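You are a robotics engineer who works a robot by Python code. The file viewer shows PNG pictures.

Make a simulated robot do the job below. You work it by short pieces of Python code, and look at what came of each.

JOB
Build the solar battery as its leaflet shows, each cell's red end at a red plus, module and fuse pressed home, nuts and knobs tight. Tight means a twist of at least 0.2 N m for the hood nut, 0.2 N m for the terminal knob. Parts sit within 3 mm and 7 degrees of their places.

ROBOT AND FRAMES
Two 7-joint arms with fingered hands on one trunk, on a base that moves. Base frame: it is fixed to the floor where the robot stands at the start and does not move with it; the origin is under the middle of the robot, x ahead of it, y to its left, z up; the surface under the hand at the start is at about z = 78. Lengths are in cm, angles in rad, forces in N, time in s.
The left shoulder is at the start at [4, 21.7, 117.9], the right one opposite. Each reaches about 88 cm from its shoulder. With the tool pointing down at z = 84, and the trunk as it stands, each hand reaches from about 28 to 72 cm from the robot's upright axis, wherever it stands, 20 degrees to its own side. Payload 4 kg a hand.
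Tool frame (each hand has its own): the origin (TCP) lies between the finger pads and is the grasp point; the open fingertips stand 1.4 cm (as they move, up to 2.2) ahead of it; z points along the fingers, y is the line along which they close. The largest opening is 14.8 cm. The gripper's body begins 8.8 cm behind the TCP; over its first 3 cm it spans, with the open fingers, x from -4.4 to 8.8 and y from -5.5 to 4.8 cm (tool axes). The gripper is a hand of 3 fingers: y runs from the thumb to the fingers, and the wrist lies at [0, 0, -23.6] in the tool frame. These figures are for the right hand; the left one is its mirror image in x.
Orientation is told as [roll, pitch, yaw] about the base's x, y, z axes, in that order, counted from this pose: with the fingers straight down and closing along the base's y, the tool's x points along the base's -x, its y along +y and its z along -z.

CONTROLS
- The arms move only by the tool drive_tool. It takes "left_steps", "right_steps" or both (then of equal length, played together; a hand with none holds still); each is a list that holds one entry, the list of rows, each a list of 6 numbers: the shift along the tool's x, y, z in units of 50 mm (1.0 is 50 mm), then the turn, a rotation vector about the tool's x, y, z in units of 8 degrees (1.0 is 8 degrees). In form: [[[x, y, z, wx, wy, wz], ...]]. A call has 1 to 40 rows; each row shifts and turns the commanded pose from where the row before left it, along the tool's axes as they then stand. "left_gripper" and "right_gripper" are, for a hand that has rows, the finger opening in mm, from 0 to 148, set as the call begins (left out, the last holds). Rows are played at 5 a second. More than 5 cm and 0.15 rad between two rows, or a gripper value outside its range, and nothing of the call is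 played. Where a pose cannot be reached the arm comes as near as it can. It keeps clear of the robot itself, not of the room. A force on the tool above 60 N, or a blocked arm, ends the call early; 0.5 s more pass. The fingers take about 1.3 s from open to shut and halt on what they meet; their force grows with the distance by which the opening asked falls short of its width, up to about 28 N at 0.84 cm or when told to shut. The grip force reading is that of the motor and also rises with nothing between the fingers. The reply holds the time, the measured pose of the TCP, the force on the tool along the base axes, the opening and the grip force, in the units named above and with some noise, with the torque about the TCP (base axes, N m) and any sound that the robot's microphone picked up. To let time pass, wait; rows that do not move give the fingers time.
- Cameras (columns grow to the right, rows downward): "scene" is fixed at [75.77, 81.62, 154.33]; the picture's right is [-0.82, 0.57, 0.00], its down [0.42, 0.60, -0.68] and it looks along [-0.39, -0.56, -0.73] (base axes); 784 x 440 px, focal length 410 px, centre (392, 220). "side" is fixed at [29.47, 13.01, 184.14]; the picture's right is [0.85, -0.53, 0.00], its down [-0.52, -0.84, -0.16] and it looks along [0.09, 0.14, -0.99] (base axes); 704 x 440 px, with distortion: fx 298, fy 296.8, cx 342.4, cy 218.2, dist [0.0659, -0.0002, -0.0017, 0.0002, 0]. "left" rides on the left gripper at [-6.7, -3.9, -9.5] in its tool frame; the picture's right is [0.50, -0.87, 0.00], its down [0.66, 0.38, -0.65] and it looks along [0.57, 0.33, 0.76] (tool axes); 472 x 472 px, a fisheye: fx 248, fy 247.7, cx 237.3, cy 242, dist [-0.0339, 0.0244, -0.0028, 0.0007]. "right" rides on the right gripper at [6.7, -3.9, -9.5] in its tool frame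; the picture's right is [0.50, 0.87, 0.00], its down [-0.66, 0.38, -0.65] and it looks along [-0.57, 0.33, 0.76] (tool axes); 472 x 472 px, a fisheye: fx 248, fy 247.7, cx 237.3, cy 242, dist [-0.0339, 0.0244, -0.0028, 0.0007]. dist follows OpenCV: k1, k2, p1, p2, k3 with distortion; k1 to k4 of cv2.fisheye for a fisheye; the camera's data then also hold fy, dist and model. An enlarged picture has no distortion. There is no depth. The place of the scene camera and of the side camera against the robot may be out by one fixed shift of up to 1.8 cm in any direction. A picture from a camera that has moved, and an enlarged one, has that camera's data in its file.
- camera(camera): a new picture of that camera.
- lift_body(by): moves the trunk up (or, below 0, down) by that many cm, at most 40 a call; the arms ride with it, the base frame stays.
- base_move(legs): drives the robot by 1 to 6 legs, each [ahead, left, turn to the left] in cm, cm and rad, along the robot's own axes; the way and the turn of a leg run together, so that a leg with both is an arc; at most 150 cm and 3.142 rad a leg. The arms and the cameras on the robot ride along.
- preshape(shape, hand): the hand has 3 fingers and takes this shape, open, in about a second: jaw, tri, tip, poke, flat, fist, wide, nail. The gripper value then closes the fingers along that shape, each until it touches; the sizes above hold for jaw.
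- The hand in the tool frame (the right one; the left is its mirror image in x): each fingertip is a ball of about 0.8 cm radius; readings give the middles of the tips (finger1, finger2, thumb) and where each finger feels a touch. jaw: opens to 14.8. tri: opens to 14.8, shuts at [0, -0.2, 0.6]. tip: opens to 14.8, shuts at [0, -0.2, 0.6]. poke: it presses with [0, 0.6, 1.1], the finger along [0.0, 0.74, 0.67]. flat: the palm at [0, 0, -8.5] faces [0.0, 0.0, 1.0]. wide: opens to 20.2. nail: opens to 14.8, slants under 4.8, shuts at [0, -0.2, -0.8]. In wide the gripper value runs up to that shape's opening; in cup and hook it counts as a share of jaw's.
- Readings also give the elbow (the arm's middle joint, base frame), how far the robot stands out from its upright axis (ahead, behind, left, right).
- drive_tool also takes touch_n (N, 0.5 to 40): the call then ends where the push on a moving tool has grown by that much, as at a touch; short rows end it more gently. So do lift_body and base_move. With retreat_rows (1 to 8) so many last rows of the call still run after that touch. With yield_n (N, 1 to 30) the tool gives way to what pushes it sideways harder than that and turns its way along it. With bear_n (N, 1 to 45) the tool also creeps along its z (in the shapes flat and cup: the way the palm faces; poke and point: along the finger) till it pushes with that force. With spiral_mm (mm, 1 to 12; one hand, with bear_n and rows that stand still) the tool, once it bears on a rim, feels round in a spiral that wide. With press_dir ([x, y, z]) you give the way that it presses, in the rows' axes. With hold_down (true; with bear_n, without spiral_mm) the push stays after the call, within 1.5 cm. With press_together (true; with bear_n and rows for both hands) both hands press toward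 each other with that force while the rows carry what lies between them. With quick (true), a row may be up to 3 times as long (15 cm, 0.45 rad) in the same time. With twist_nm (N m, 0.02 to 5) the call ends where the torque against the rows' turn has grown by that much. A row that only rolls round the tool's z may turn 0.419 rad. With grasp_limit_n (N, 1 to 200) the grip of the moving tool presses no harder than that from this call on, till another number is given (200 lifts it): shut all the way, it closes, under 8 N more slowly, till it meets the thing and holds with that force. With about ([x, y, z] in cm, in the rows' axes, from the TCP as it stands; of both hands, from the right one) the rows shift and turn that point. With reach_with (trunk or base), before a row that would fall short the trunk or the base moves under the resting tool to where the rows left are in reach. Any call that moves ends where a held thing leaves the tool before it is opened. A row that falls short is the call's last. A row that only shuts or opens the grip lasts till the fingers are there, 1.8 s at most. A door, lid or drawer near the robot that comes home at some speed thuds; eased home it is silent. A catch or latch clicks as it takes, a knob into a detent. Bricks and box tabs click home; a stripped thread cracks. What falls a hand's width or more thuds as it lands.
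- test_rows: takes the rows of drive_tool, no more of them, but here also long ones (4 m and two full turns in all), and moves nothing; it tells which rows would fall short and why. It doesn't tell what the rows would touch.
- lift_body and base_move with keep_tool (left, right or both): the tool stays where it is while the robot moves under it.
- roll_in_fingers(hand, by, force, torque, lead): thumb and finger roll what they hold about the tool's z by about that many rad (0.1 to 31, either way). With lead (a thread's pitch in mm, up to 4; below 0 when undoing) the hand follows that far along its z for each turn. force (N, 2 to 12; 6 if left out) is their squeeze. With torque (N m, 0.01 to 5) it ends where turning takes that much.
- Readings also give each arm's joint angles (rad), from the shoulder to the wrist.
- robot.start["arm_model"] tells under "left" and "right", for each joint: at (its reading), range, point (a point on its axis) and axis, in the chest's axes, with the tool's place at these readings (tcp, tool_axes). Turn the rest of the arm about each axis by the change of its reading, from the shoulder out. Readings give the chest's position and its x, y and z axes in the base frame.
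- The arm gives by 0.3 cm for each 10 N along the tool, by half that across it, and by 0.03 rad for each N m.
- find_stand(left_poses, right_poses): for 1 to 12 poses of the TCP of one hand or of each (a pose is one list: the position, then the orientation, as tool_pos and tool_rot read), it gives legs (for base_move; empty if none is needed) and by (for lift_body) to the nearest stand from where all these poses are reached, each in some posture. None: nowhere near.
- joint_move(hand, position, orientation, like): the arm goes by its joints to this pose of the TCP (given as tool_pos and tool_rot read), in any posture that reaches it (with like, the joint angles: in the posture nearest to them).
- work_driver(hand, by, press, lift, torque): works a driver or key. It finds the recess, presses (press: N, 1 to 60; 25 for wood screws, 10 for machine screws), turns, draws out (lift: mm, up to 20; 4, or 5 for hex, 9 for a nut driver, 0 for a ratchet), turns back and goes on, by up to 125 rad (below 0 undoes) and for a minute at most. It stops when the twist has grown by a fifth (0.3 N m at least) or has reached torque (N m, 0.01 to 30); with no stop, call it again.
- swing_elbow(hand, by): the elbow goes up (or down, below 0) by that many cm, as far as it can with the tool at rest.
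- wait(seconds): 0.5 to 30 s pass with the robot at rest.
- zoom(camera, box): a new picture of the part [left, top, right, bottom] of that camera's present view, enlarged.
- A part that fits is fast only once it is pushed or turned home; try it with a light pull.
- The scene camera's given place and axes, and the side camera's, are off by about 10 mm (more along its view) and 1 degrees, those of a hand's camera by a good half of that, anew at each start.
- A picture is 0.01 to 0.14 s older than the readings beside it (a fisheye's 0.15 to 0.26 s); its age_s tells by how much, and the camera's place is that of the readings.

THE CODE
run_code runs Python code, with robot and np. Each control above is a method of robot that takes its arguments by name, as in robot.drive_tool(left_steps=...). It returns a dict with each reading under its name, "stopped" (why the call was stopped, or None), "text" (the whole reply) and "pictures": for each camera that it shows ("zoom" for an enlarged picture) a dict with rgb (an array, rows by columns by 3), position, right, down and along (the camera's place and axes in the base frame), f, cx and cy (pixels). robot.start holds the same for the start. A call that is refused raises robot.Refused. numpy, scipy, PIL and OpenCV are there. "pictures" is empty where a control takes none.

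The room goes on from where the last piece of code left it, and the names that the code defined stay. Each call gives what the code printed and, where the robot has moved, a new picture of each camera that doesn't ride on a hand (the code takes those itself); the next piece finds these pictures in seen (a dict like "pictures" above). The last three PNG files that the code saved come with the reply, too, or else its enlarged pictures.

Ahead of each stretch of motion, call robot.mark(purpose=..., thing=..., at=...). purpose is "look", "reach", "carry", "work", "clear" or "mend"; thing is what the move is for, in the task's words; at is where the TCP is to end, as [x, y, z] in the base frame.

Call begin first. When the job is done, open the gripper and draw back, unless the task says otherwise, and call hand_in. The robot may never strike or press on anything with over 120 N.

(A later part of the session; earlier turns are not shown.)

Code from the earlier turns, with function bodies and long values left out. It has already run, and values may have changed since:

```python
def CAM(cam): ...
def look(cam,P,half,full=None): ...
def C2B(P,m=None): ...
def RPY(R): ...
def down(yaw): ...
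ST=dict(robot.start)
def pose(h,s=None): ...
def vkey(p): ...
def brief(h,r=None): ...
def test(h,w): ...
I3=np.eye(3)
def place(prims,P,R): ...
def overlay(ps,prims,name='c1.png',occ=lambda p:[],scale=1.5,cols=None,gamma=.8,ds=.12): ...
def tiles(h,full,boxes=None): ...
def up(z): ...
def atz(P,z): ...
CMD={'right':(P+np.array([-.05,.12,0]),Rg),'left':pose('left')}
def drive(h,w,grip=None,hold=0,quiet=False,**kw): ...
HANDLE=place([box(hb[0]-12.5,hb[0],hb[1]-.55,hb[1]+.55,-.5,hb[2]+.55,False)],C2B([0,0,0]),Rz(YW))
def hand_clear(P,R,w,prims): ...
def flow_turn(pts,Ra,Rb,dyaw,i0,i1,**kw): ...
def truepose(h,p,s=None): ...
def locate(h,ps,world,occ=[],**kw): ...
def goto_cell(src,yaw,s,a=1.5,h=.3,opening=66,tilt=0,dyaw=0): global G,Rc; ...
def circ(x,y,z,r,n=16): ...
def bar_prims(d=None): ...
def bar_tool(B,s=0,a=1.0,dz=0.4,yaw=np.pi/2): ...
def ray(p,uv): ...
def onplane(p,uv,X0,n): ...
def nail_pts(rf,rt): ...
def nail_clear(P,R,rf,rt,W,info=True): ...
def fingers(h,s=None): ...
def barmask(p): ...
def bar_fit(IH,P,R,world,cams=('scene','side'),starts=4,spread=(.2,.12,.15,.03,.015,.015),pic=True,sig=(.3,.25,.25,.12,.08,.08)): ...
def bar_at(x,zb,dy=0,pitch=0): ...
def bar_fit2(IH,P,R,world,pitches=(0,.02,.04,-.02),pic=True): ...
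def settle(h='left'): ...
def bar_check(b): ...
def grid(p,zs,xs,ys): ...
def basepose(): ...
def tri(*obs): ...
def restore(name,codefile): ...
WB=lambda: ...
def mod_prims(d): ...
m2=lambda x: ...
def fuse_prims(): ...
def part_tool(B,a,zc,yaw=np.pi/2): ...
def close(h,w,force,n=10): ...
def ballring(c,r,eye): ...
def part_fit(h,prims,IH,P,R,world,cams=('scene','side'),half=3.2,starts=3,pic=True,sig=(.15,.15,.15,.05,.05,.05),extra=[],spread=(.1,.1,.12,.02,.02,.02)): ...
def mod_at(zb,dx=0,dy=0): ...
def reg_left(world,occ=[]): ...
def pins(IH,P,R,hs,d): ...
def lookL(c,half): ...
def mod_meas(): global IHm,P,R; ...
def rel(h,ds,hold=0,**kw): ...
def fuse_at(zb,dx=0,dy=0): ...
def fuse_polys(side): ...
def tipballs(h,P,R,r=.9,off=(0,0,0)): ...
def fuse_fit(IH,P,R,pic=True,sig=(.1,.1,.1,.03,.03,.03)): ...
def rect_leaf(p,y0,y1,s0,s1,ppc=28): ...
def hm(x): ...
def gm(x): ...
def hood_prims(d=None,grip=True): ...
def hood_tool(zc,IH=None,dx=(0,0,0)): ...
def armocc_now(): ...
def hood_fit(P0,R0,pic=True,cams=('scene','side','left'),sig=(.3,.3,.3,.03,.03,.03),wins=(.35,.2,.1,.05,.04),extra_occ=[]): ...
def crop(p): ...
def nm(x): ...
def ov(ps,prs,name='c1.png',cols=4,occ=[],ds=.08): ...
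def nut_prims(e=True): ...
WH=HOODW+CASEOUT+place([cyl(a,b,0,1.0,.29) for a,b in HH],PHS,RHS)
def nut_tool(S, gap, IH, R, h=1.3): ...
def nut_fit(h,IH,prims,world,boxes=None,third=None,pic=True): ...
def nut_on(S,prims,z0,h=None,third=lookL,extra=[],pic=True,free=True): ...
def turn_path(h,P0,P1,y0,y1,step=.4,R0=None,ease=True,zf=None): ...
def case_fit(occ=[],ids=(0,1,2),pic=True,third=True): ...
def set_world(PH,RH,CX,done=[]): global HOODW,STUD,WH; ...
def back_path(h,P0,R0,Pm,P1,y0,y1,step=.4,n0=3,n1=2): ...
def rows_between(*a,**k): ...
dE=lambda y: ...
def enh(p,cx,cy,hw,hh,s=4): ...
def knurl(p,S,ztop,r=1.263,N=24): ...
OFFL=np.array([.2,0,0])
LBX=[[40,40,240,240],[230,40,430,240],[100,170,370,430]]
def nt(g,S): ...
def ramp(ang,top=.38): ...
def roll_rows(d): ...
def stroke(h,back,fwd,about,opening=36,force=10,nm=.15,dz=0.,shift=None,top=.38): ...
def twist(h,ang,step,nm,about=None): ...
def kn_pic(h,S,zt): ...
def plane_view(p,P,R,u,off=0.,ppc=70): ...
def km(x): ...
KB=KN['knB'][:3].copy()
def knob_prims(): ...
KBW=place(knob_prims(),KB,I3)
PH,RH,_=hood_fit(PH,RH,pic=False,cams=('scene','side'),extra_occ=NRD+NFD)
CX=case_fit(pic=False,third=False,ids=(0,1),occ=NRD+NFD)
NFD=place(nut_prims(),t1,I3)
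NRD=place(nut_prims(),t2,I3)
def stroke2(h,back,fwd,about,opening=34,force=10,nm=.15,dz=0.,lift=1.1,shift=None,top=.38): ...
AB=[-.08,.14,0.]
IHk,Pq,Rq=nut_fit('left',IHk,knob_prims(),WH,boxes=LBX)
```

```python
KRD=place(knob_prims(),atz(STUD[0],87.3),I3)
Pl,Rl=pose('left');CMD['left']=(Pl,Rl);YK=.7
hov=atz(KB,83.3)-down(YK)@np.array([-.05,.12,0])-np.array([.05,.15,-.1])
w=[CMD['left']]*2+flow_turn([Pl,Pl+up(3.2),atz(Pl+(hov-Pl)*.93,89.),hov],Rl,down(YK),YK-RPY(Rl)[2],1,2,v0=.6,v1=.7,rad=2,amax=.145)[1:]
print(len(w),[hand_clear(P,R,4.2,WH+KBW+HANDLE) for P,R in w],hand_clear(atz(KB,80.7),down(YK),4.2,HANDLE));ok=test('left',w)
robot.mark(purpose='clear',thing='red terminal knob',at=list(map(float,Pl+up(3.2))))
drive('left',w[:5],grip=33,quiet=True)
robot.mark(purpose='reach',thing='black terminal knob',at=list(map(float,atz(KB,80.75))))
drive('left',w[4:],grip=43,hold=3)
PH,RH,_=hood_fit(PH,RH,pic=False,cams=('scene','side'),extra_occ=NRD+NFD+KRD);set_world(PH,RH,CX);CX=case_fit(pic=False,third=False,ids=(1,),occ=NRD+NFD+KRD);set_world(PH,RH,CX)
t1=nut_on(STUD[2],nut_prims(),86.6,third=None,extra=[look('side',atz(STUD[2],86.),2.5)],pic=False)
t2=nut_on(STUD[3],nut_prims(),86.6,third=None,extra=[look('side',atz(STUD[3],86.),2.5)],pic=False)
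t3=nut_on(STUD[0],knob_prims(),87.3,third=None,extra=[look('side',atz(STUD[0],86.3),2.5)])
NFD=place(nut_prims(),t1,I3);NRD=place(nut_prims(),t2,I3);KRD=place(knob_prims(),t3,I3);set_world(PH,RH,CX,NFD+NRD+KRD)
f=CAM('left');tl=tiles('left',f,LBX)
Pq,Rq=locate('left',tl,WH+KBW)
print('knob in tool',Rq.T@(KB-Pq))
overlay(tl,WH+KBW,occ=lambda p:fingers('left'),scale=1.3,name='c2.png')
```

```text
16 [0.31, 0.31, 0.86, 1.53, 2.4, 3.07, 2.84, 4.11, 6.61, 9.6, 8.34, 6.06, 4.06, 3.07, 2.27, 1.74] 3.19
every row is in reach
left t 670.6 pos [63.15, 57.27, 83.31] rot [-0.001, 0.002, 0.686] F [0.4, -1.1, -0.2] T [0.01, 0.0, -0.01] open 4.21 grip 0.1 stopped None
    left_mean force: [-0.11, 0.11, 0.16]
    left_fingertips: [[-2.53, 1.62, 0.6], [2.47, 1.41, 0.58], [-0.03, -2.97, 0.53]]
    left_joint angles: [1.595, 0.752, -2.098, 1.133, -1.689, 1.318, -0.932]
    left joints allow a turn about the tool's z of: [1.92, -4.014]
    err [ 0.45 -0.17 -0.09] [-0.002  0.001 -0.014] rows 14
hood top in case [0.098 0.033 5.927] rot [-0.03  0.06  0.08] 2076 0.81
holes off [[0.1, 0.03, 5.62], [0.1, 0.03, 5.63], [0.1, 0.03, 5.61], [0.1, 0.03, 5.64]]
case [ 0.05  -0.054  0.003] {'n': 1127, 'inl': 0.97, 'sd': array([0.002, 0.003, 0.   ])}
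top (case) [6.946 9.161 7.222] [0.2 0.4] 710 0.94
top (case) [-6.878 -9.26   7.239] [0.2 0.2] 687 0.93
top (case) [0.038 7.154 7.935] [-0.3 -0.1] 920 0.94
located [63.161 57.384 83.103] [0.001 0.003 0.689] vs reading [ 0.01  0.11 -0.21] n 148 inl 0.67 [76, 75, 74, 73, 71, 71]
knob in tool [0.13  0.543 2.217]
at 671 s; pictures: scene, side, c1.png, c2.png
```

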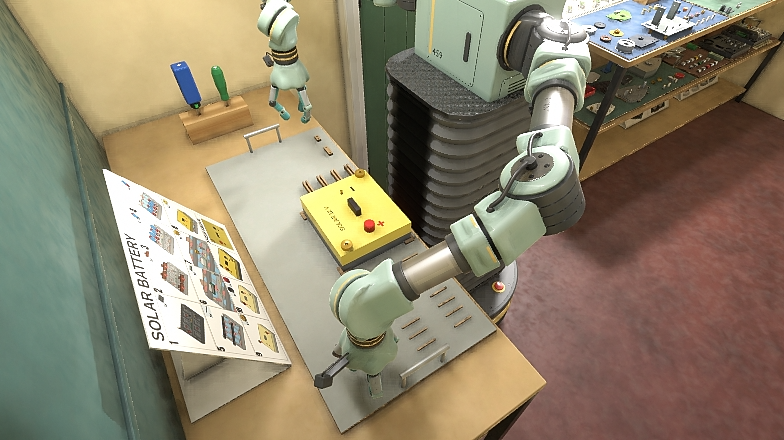

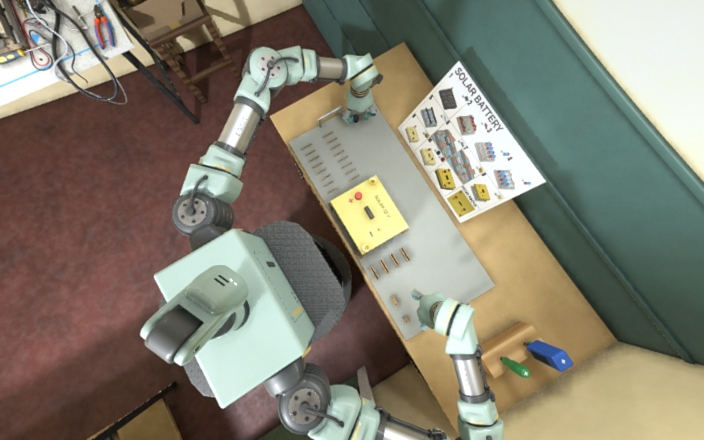

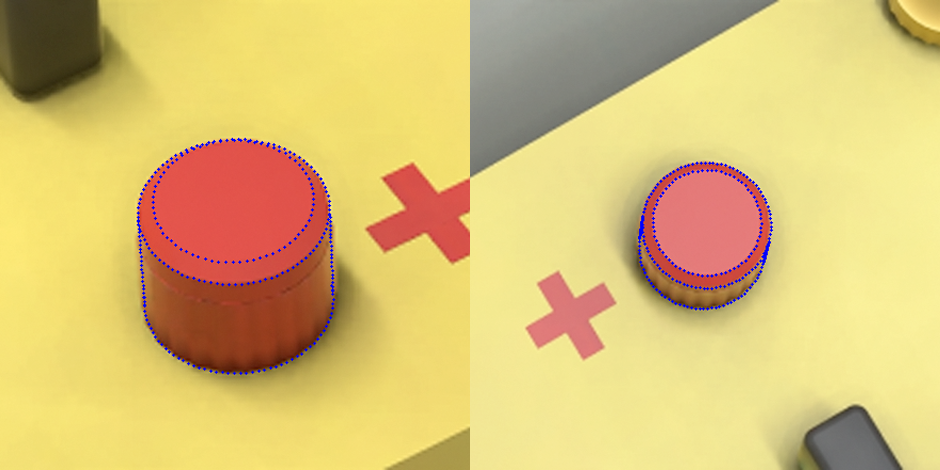

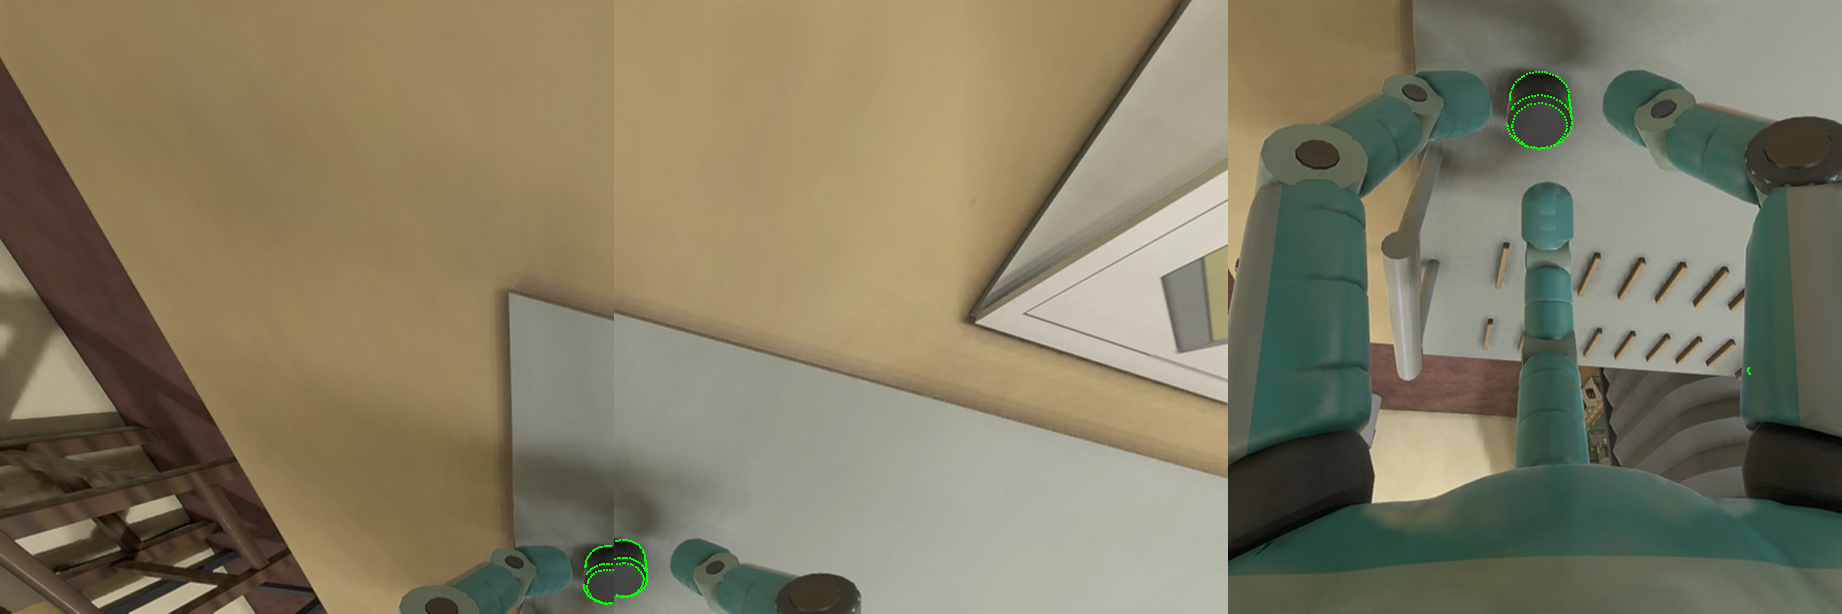

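```python
CMD['left']=(atz(Pq,83.2),Rq);RK=down(YK)
c=KB-RK@np.array([-.05,.14,0])
w=[CMD['left'],(atz((c+Pq)/2,82.85),RK)]+[(atz(c,z),RK) for z in(82.2,81.5,81.0,80.75)]
drive('left',w,hold=1,touch_n=2.5)
if not ST['stopped']:
    rel('left',[],hold=3,left_gripper=0.,grasp_limit_n=10)
    if ST['left_finger_force']<8:settle()
f=CAM('left');tl=tiles('left',f,[[160,160,310,310],[100,170,370,430]])
Pq,Rq=pose('left');Pq=Pq+np.array([.05,.12,-.08])
a=look('side',KB-up(.9),3.)
Pq,Rq=locate('left',tl,WH+KBW)
print('knob in tool',Rq.T@(KB-Pq))
ov(tl[:1]+[a],[KBW]*2)
```

```text
left t 672.2 pos [62.73, 57.48, 80.82] rot [-0.001, 0.001, 0.698] F [0.4, -0.5, -0.6] T [0.02, -0.02, 0.0] open 4.21 grip 0.1 stopped None
    left_fingertips: [[-2.53, 1.62, 0.6], [2.47, 1.41, 0.58], [-0.03, -2.97, 0.53]]
    left_joint angles: [1.545, 0.75, -2.089, 1.117, -1.689, 1.274, -0.913]
    left joints allow a turn about the tool's z of: [2.094, -4.014]
    err [-0.03 -0.1   0.07] [-0.001  0.    -0.002] rows 6
left t 673.9 pos [62.72, 57.49, 80.79] rot [-0.001, 0.001, 0.698] F [0.4, 0.4, 1.1] T [0.01, -0.03, -0.01] open 2.1 grip 9.5 stopped None
    left_mean force: [0.16, 0.05, 0.06]
    left_fingertips: [[-1.6, 0.82, 0.54], [1.49, 0.79, 0.61], [0.0, -1.94, 0.53]]
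    left_touch: [[-1.12, 0.59, 0.67], [1.02, 0.64, 0.74], [0.03, -1.24, 0.58]]
    left_joint angles: [1.545, 0.75, -2.089, 1.119, -1.689, 1.272, -0.913]
    left joints allow a turn about the tool's z of: [2.094, -4.014]
located [62.602 57.58  80.635] [0.002 0.001 0.695] vs reading [-0.12  0.09 -0.15] n 97 inl 0.91 [67, 66, 66, 63, 63, 63]
knob in tool [-0.17   0.039 -0.252]
at 674 s; pictures: scene, side, c1.png
```

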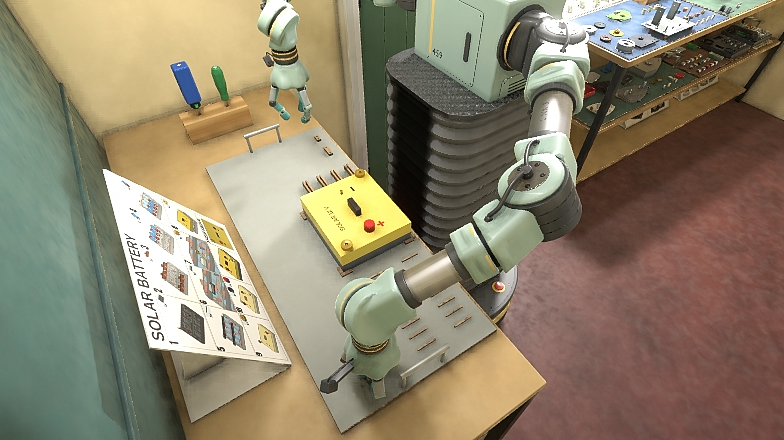

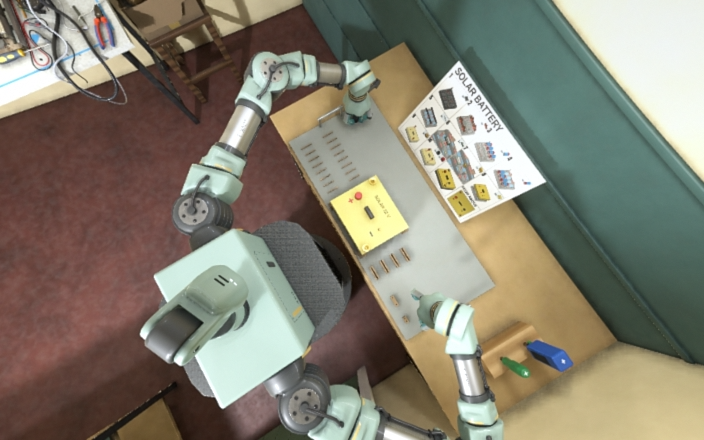

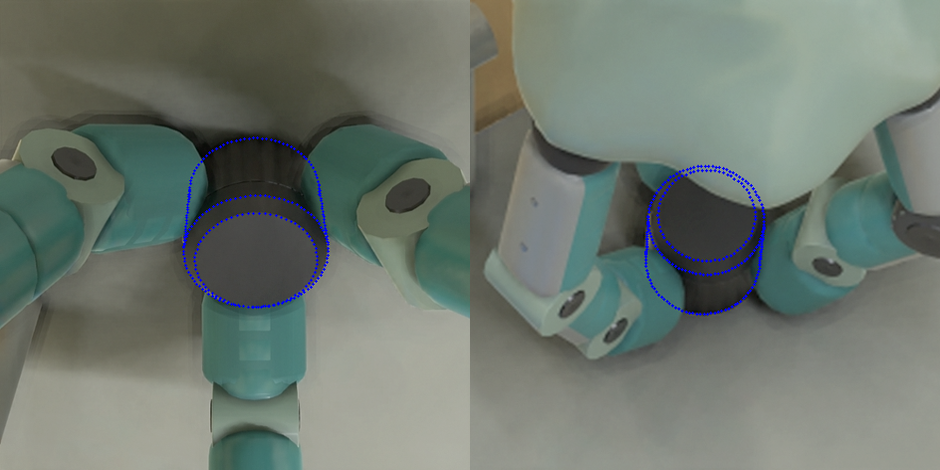

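```python
IHk=(np.array([-.11,.06,-.2]),Rq.T@I3);Pq=pose('left')[0]+np.array([.05,.15,-.1]);CMD['left']=(Pq,Rq)
YP=2.53
Ph,Rh=nut_tool(STUD[1],.5,IHk,down(YP),h=2.02)
w=flow_turn([Pq,atz(Pq,82.),atz(Pq+(Ph-Pq)*.15,90.),atz(Ph,91.3),Ph],Rq,Rh,YP-RPY(Rq)[2],1,3,v0=.7,v1=.6,rad=1.6,vmax=4.,acc=.5,amax=.147)
print(len(w),[hand_clear(P,R,2.2,WH+HANDLE) for P,R in w]);ok=test('left',w)
def reg_right():
    global REGR
    REGR=CAM('right');tl=[look('right',C2B([3,-8,4]),7,REGR),look('right',C2B([-4,-8,4]),7,REGR),look('right',C2B([0,2,6]),9,REGR)]
    locate('right',tl,WH,occ=fingers('left'));REGR=dict(REGR);REGR.update({k:tl[0][k] for k in tl[0] if k=='vk'});return tl
def lookR(c,half):return look('right',c,half,REGR)
if ok:
    robot.mark(purpose='carry',thing='black terminal knob',at=list(map(float,Ph-up(1.15)-OFFL)))
    drive('left',w,hold=4)
    tlr=reg_right()
    IHk,Pq,Rq=nut_fit('left',IHk,knob_prims(),WH,boxes=LBX)
    print('off stud',(Pq+Rq@IHk[0]-STUD[1]).round(3))
    pr_=lookR(STUD[1]+up(.8),2.4);print(vkey(pr_),vkey(tlr[0]))
    overlay(tlr+[pr_],WH+place(knob_prims(),Pq+Rq@IHk[0],Rq@IHk[1]),name='c2.png',scale=1.,occ=lambda p:fingers('left')+fingers('right'))
```

```text
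18 [3.25, 3.25, 3.06, 3.04, 5.32, 8.51, 11.14, 7.78, 4.61, 2.51, 2.59, 2.67, 2.2, 2.09, 2.64, 2.79, 2.13, 1.55]
every row is in reach
left t 678.9 pos [46.24, 17.27, 88.85] rot [0.002, 0.005, 2.532] F [0.0, 0.0, 0.0] T [-0.02, -0.01, 0.0] open 2.1 grip 10.1 stopped None
    left_mean force: [0.05, 0.01, -0.17]
    left_fingertips: [[-1.6, 0.82, 0.54], [1.49, 0.79, 0.61], [0.0, -1.94, 0.53]]
    left_touch: [[-1.02, 0.57, 0.57], [0.97, 0.6, 0.51], [-0.03, -1.38, 0.57]]
    left_joint angles: [1.599, 0.225, -1.801, 1.89, -2.103, 1.606, 2.152]
    left joints allow a turn about the tool's z of: [5.236, -1.396]
    err [-0.09 -0.25  0.16] [-0.002 -0.003  0.002] rows 21
located [44.134 -8.832 93.036] [-0.001 -0.007  1.248] vs reading [ 0.28 -0.06  0.24] n 557 inl 0.83 [287, 285, 284, 283, 282, 281]
located [46.613 17.32  88.809] [0.003 0.002 2.531] vs reading [ 0.37  0.05 -0.04] n 396 inl 0.78 [190, 187, 185, 184, 182, 182]
in hand [-0.169  0.021 -0.24 ] [-0.9 -0.6] 629 0.87 top (case) [ 0.314 -6.381  9.689] axis deg [1.  0.4]
off stud [ 0.252 -0.134  2.679]
('right', np.float64(45.58), np.float64(-16.55), np.float64(102.49), np.float64(-0.1285), np.float64(0.6462), np.float64(-0.7522)) ('right', np.float64(45.58), np.float64(-16.55), np.float64(102.49), np.float64(-0.1285), np.float64(0.6462), np.float64(-0.7522))
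at 679 s; pictures: scene, side, c1.png, c2.png
```

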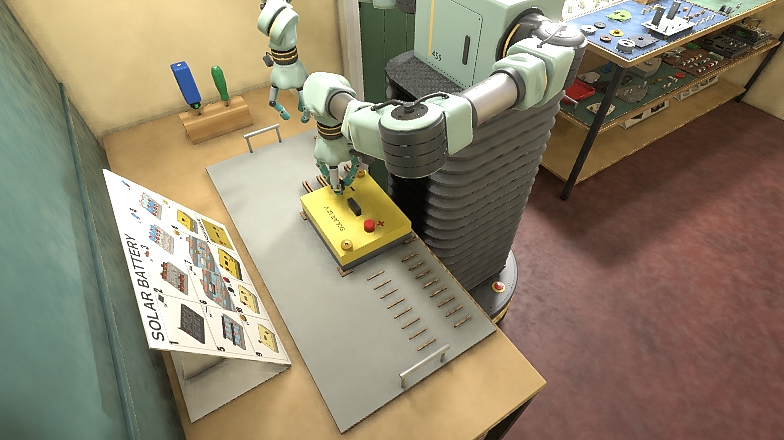

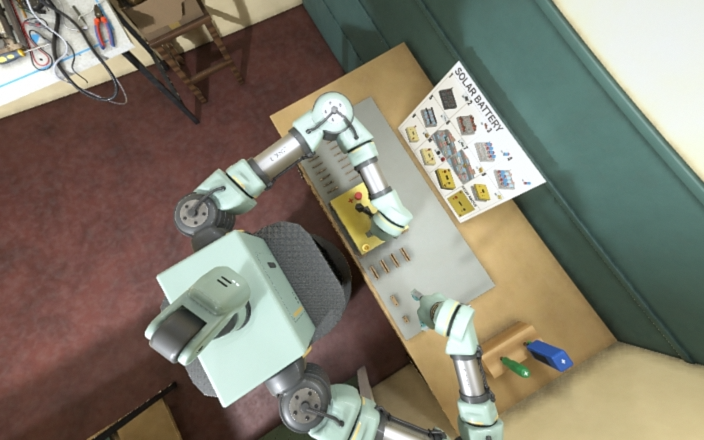

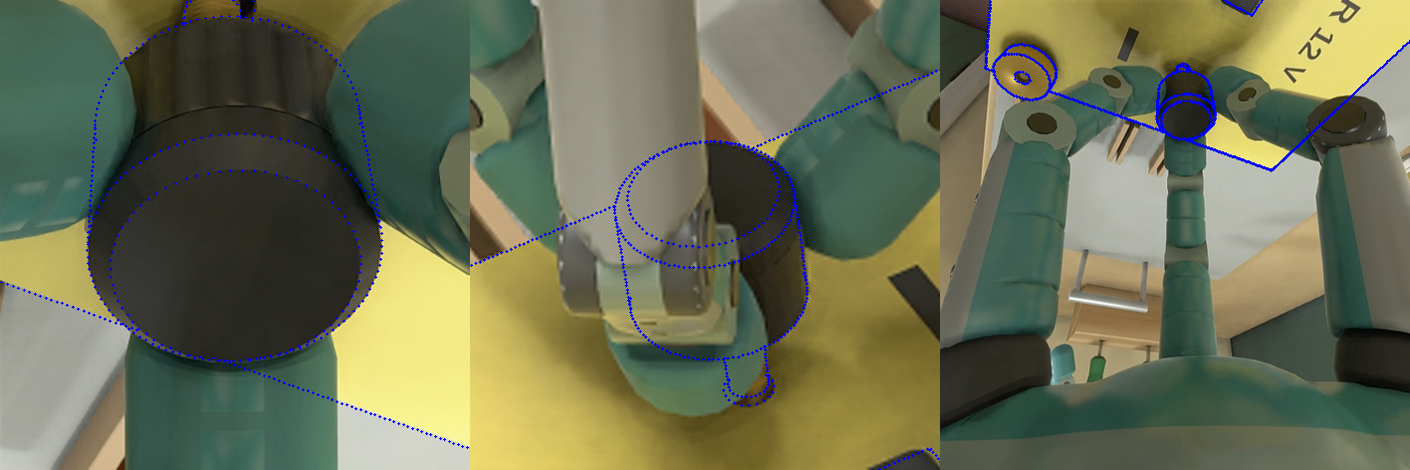

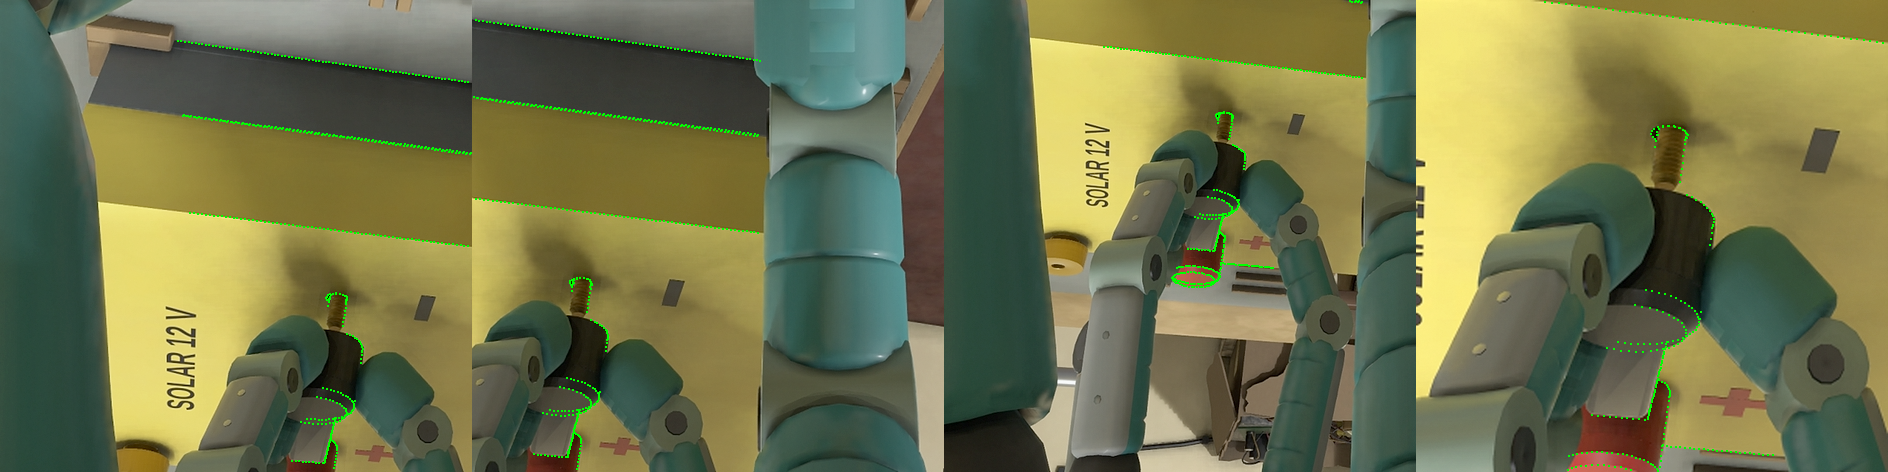

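```python
IHk,Pq,Rq=nut_fit('left',IHk,knob_prims(),WH,boxes=LBX,third=lookR,pic=False)
bot=Pq+Rq@(IHk[0]+IHk[1]@np.array([0,0,-2.02]));d=STUD[1]-bot;print('bottom off',(-d).round(3))
r=rel('left',[[d[0]*.6,d[1]*.6,-.2],[d[0]*.35,d[1]*.35,-.2]],hold=3)
tlr=reg_right()
IHk,Pq,Rq=nut_fit('left',IHk,knob_prims(),WH,boxes=LBX,third=lookR)
bot=Pq+Rq@(IHk[0]+IHk[1]@np.array([0,0,-2.02]));d=STUD[1]-bot;print('bottom off',(-d).round(3))
```

```text
located [46.61  17.319 88.807] [0.002 0.003 2.531] vs reading [ 0.37  0.05 -0.04] n 397 inl 0.79 [188, 188, 184, 184, 184, 182]
in hand [-0.167  0.022 -0.238] [-0.2  0.2] 962 0.87 top (case) [ 0.313 -6.384  9.686] axis deg [0.9 0.7]
bottom off [ 0.218 -0.16   0.656]
left t 680.0 pos [46.13, 17.48, 88.36] rot [0.002, 0.005, 2.53] F [-1.5, -0.7, -0.3] T [0.03, 0.02, -0.01] open 2.1 grip 9.6 stopped None
    left_mean force: [-0.07, -0.02, -0.04]
    left_fingertips: [[-1.6, 0.82, 0.54], [1.49, 0.79, 0.61], [0.0, -1.94, 0.53]]
    left_touch: [[-1.17, 0.63, 0.55], [0.96, 0.57, 0.63], [0.02, -1.43, 0.6]]
    left_joint angles: [1.59, 0.229, -1.806, 1.895, -2.112, 1.6, 2.159]
    left joints allow a turn about the tool's z of: [5.236, -1.396]
located [43.997 -8.808 93.022] [-0.002 -0.008  1.244] vs reading [ 0.15 -0.04  0.22] n 550 inl 0.84 [272, 268, 267, 266, 265, 260]
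located [46.481 17.576 88.354] [0.002 0.002 2.531] vs reading [ 0.35  0.1  -0.01] n 340 inl 0.8 [150, 146, 146, 143, 143, 143]
in hand [-0.161  0.036 -0.229] [-0.6 -0.8] 886 0.85 top (case) [ 0.174 -6.146  9.224] axis deg [1.9 0.7]
bottom off [0.052 0.081 0.195]
at 680 s; pictures: scene, side, c1.png
```

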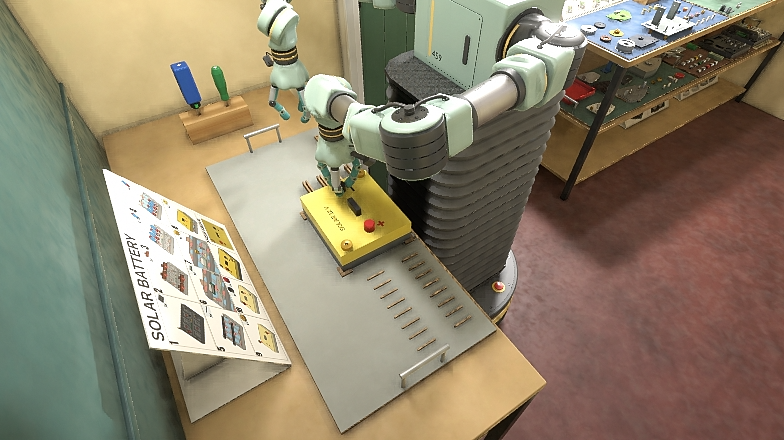

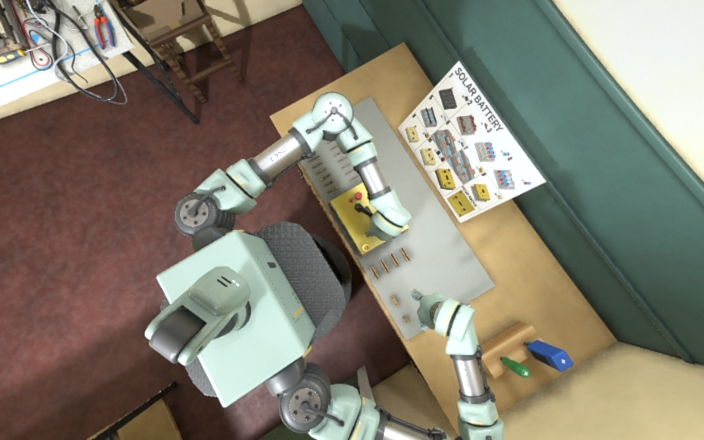

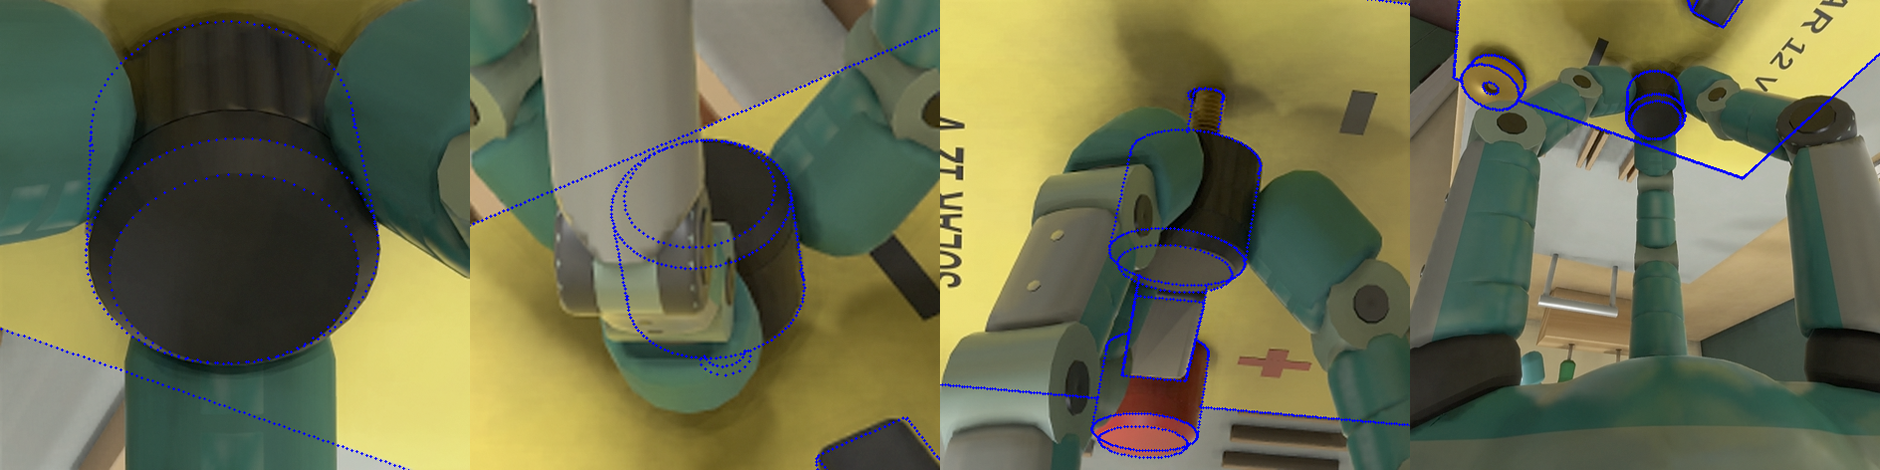

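```python
r=rel('left',[[-.04,-.04,-.1],[-.02,-.01,-.12]]+[[0,0,-.15]]*7,hold=1,touch_n=2.5)
tlr=reg_right()
IHk,Pq,Rq=nut_fit('left',IHk,knob_prims(),WH,boxes=LBX,third=lookR)
print('off stud',(Pq+Rq@IHk[0]-STUD[1]).round(3))
```

```text
left t 682.6 pos [46.1, 17.28, 87.38] rot [0.002, 0.003, 2.532] F [-1.2, 0.2, 1.0] T [-0.01, 0.04, -0.01] open 2.19 grip 9.2 stopped stopped in row 10 (left hand): the force on the tool changed by as much as was asked; the commanded pose now lies on the row's line, as far along as the tool got
    left_fingertips: [[-1.6, 0.82, 0.54], [1.49, 0.79, 0.61], [-0.07, -1.92, 0.47]]
    left_touch: [[-1.15, 0.55, 0.6], [1.0, 0.54, 0.54], [0.01, -1.23, 0.5]]
    left_joint angles: [1.573, 0.223, -1.815, 1.888, -2.128, 1.592, 2.166]
    left joints allow a turn about the tool's z of: [5.236, -1.396]
    stopped in row 10 (left hand): the force on the tool changed by as much as was asked; the commanded pose now lies on the row's line, as far along as the tool got
located [44.052 -8.823 93.024] [-0.001 -0.008  1.246] vs reading [ 0.19 -0.06  0.23] n 538 inl 0.83 [254, 252, 251, 250, 249, 249]
located [46.402 17.482 87.44 ] [0.005 0.001 2.532] vs reading [0.3  0.2  0.06] n 312 inl 0.88 [142, 130, 129, 129, 126, 123]
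in hand [-0.17   0.063 -0.245] [ 0.3 -1. ] 887 0.82 top (case) [ 0.076 -6.259  8.326] axis deg [ 2.7 -0.1]
off stud [ 0.018 -0.006  1.316]
at 683 s; pictures: scene, side, c1.png
```

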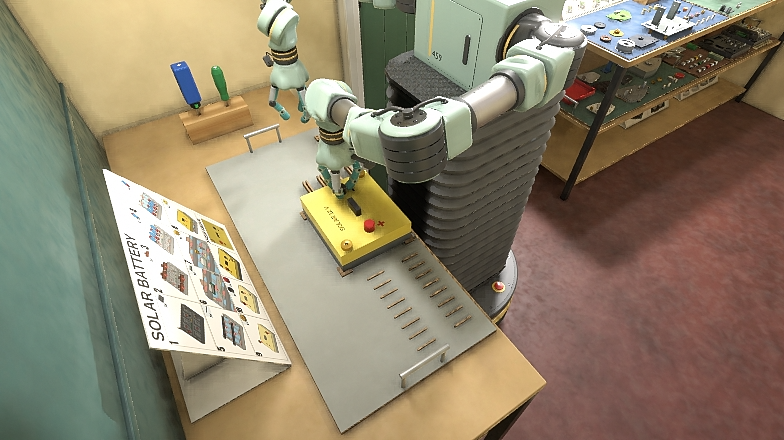

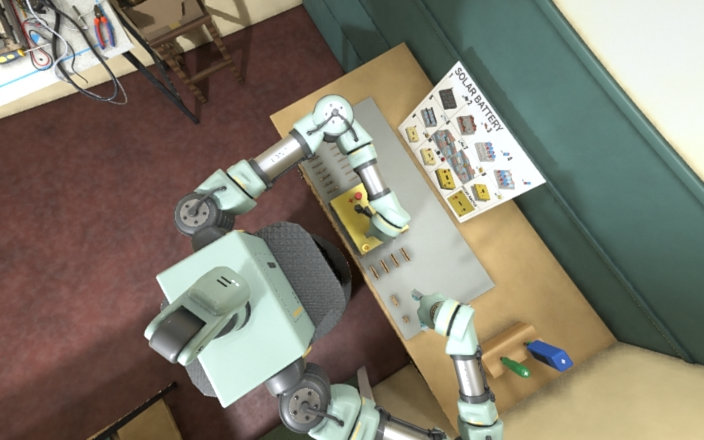

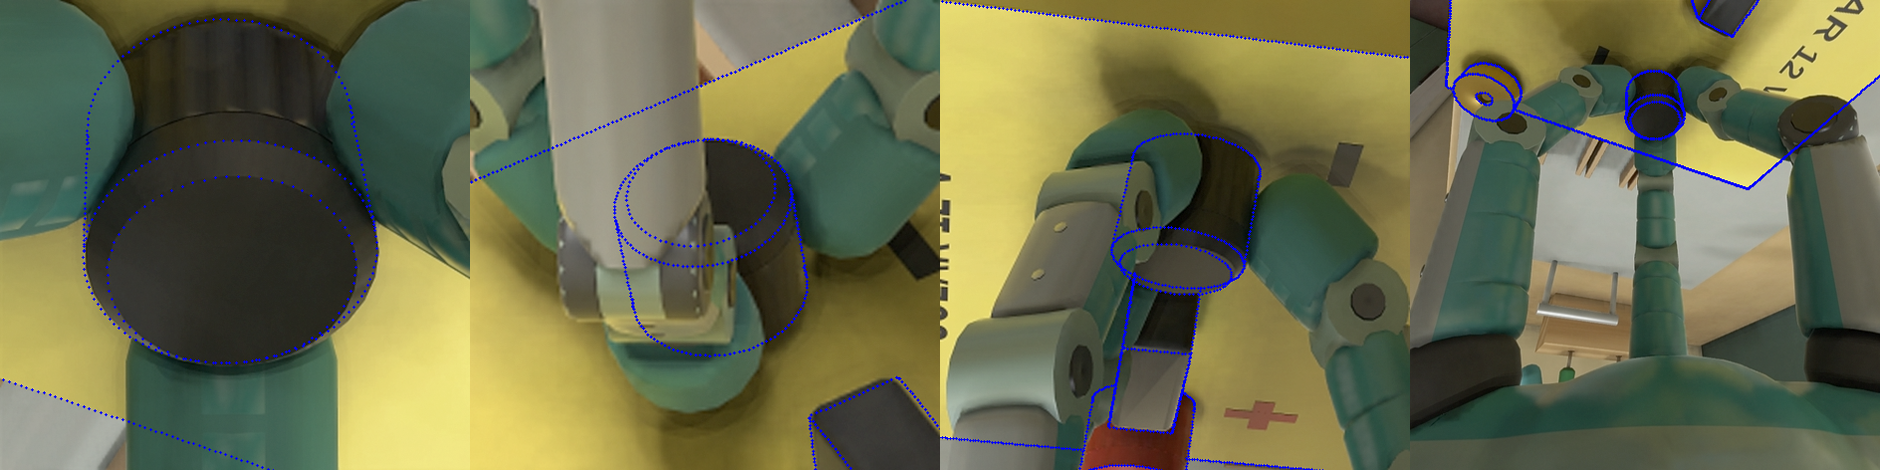

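```python
AB=[-.12,.1,0.]
print(robot.test_rows(left_steps=[roll_rows(ramp(4.9))])['text'].split('\n')[0])
robot.mark(purpose='work',thing='black terminal knob',at=[46.1,17.3,87.15])
ok=stroke2('left',0,4.9,AB,dz=.07)
settle();brief('left')
tlr=reg_right()
IHk,Pq,Rq=nut_fit('left',(IHk[0],pose('left')[1].T),knob_prims(),WH,boxes=LBX,third=lookR)
print('off stud',(Pq+Rq@IHk[0]-STUD[1]).round(3))
```

```text
every row is in reach
  turn 686.4 4.91 [46.02, 17.46, 87.48] F [2.4, 1.4, -2.0] T [-0.01, -0.02, 0.02] [[-1.06, 0.68, 0.55], [1.12, 0.57, 0.62], [0.02, -1.29, 0.55]] None []
left t 686.9 pos [46.02, 17.47, 87.49] rot [0.007, -0.003, -2.368] F [1.4, 0.4, -3.1] T [-0.01, -0.03, 0.01] open 2.18 grip 10.2 stopped None
    left_mean force: [2.19, -0.03, -2.37]
    left_fingertips: [[-1.45, 0.91, 0.63], [1.59, 0.88, 0.59], [-0.05, -1.81, 0.55]]
    left_touch: [[-1.08, 0.68, 0.64], [1.09, 0.59, 0.62], [0.01, -1.36, 0.5]]
    left_joint angles: [1.878, 0.086, -2.206, 1.895, -1.724, 1.058, -2.557]
located [44.22  -8.846 93.036] [ 0.    -0.007  1.249] vs reading [ 0.35 -0.07  0.25] n 555 inl 0.85 [272, 270, 270, 270, 269, 269]
located [46.179 17.685 87.357] [ 0.004 -0.003 -2.372] vs reading [ 0.16  0.22 -0.13] n 286 inl 0.95 [147, 146, 146, 145, 145, 145]
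in hand [-0.12   0.134 -0.252] [-0.1 -0. ] 960 0.97 top (case) [ 0.036 -6.282  8.251] axis deg [ 0.1 -0. ]
off stud [-0.023 -0.027  1.241]
at 687 s; pictures: scene, side, c1.png
```

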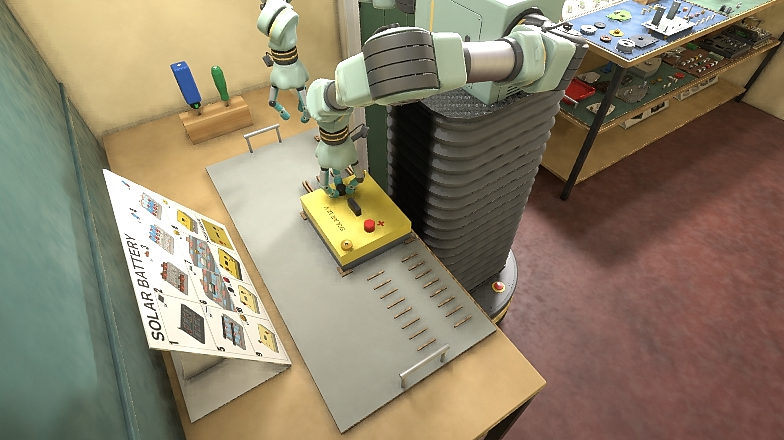

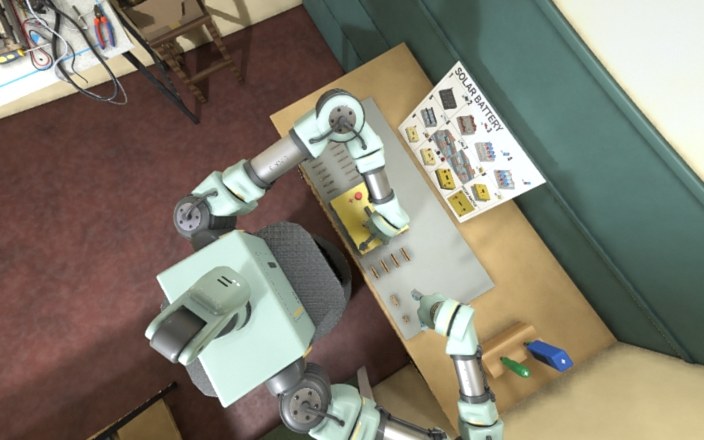

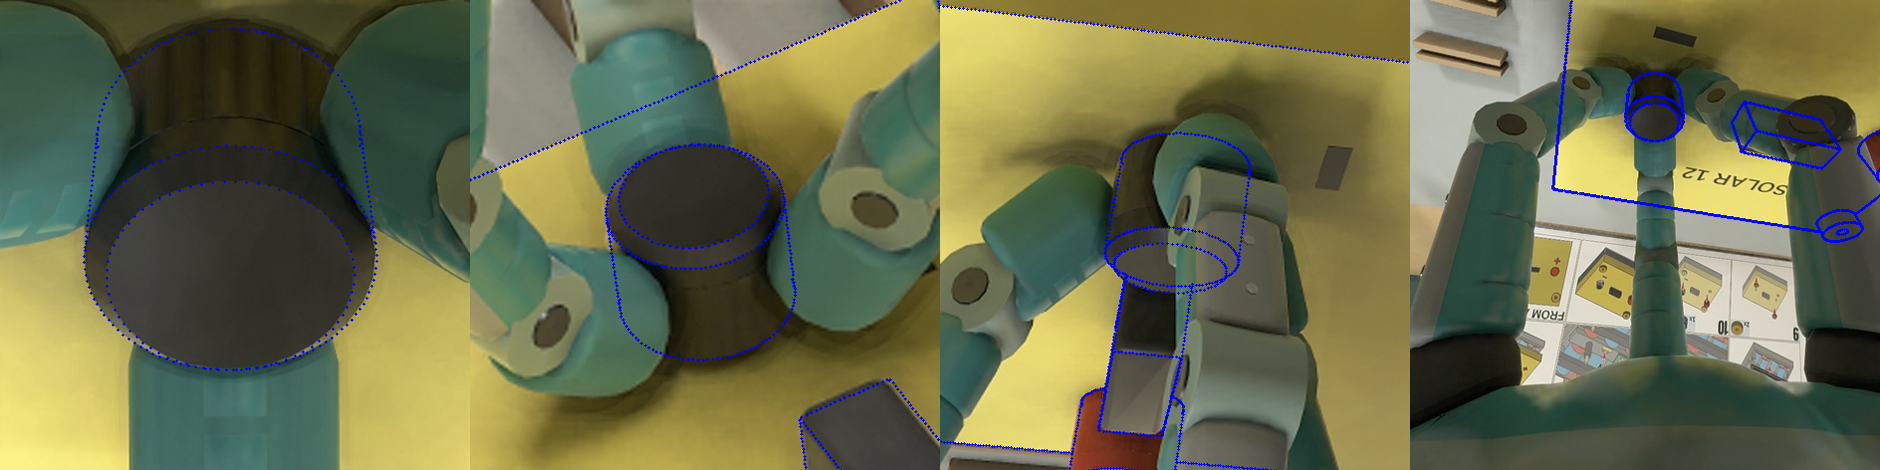

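```python
for i in range(4):
    ok=stroke2('left',4.9,4.9,AB,dz=.05,nm=.13,lift=1.25,opening=33)
    if not ok:break
settle();brief('left')
tlr=reg_right()
IHk,Pq,Rq=nut_fit('left',(IHk[0]+up(.08),pose('left')[1].T),knob_prims(),WH,boxes=LBX,third=lookR)
print('off stud',(Pq+Rq@IHk[0]-STUD[1]).round(3))
```

```text
back 691.3 [45.98, 17.28, 87.34] [-0.002, 0.003, 2.534] [-0.5, -0.2, 0.4] 3.09 None None
  grip 693.0 [1.6, 0.6, 0.0] 2.05 10.0 [[-1.18, 0.71, 0.58], [1.02, 0.54, 0.6], [-0.08, -1.44, 0.62]]
  turn 696.7 4.9 [46.13, 17.38, 87.28] F [2.5, -1.6, -0.1] T [0.02, 0.0, 0.02] [[-1.02, 0.66, 0.65], [1.02, 0.59, 0.57], [-0.04, -1.26, 0.58]] None []
  back 701.2 [46.05, 17.28, 87.29] [0.0, 0.003, 2.528] [0.1, 0.6, 0.8] 3.43 None None
  grip 702.5 [0.5, 0.2, 0.7] 2.26 6.8 [[-1.25, 0.58, 0.54], [1.0, 0.57, 0.45], [-0.12, -1.37, 0.61]]
  turn 706.2 4.9 [46.06, 17.34, 87.31] F [4.2, 0.3, 0.5] T [0.0, -0.09, 0.01] [[-1.12, 0.76, 0.62], [1.09, 0.56, 0.57], [-0.09, -1.33, 0.62]] None []
  back 710.7 [45.99, 17.37, 87.26] [0.004, 0.003, 2.531] [-0.7, -0.4, 0.2] 3.31 None None
  grip 712.0 [-0.4, 1.8, 0.1] 2.16 7.2 [[-1.2, 0.58, 0.61], [1.05, 0.74, 0.48], [0.06, -1.33, 0.58]]
  turn 715.7 4.9 [46.05, 17.48, 87.18] F [0.4, 0.3, -1.2] T [0.01, 0.0, 0.01] [[-1.13, 0.66, 0.64], [1.16, 0.78, 0.52], [0.09, -1.17, 0.6]] None []
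  back 720.2 [46.14, 17.23, 87.06] [-0.002, 0.001, 2.529] [0.4, 0.4, -0.2] 3.15 None None
  grip 721.2 [0.1, 0.9, -0.4] 2.16 7.1 [[-1.05, 0.69, 0.58], [1.06, 0.61, 0.48], [0.07, -1.32, 0.58]]
  turn 724.8 4.89 [46.01, 17.52, 87.16] F [1.8, 0.6, 0.3] T [0.06, -0.02, 0.03] [[-1.12, 0.69, 0.66], [0.97, 0.6, 0.67], [-0.04, -1.2, 0.63]] None []
left t 725.3 pos [46.01, 17.52, 87.16] rot [0.004, -0.002, -2.366] F [2.7, -0.1, -0.6] T [0.0, -0.03, 0.0] open 2.03 grip 9.9 stopped None
    left_mean force: [2.59, -0.39, -0.04]
    left_fingertips: [[-1.6, 0.91, 0.63], [1.5, 0.89, 0.57], [0.02, -1.8, 0.57]]
    left_touch: [[-1.17, 0.64, 0.64], [0.99, 0.6, 0.6], [0.03, -1.22, 0.61]]
    left_joint angles: [1.932, 0.037, -2.29, 1.892, -1.632, 0.942, -2.539]
located [44.222 -8.835 93.023] [-0.    -0.008  1.249] vs reading [ 0.34 -0.06  0.23] n 587 inl 0.83 [284, 280, 279, 278, 276, 276]
located [46.225 17.743 86.981] [ 0.001 -0.003 -2.366] vs reading [ 0.22  0.22 -0.18] n 284 inl 0.96 [148, 147, 146, 145, 145, 145]
in hand [-0.2    0.136 -0.323] [-0.2  0. ] 1049 0.92 top (case) [ 0.028 -6.282  7.946] axis deg [-0.  0.]
off stud [-0.031 -0.028  0.936]
at 725 s; pictures: scene, side, c1.png
```

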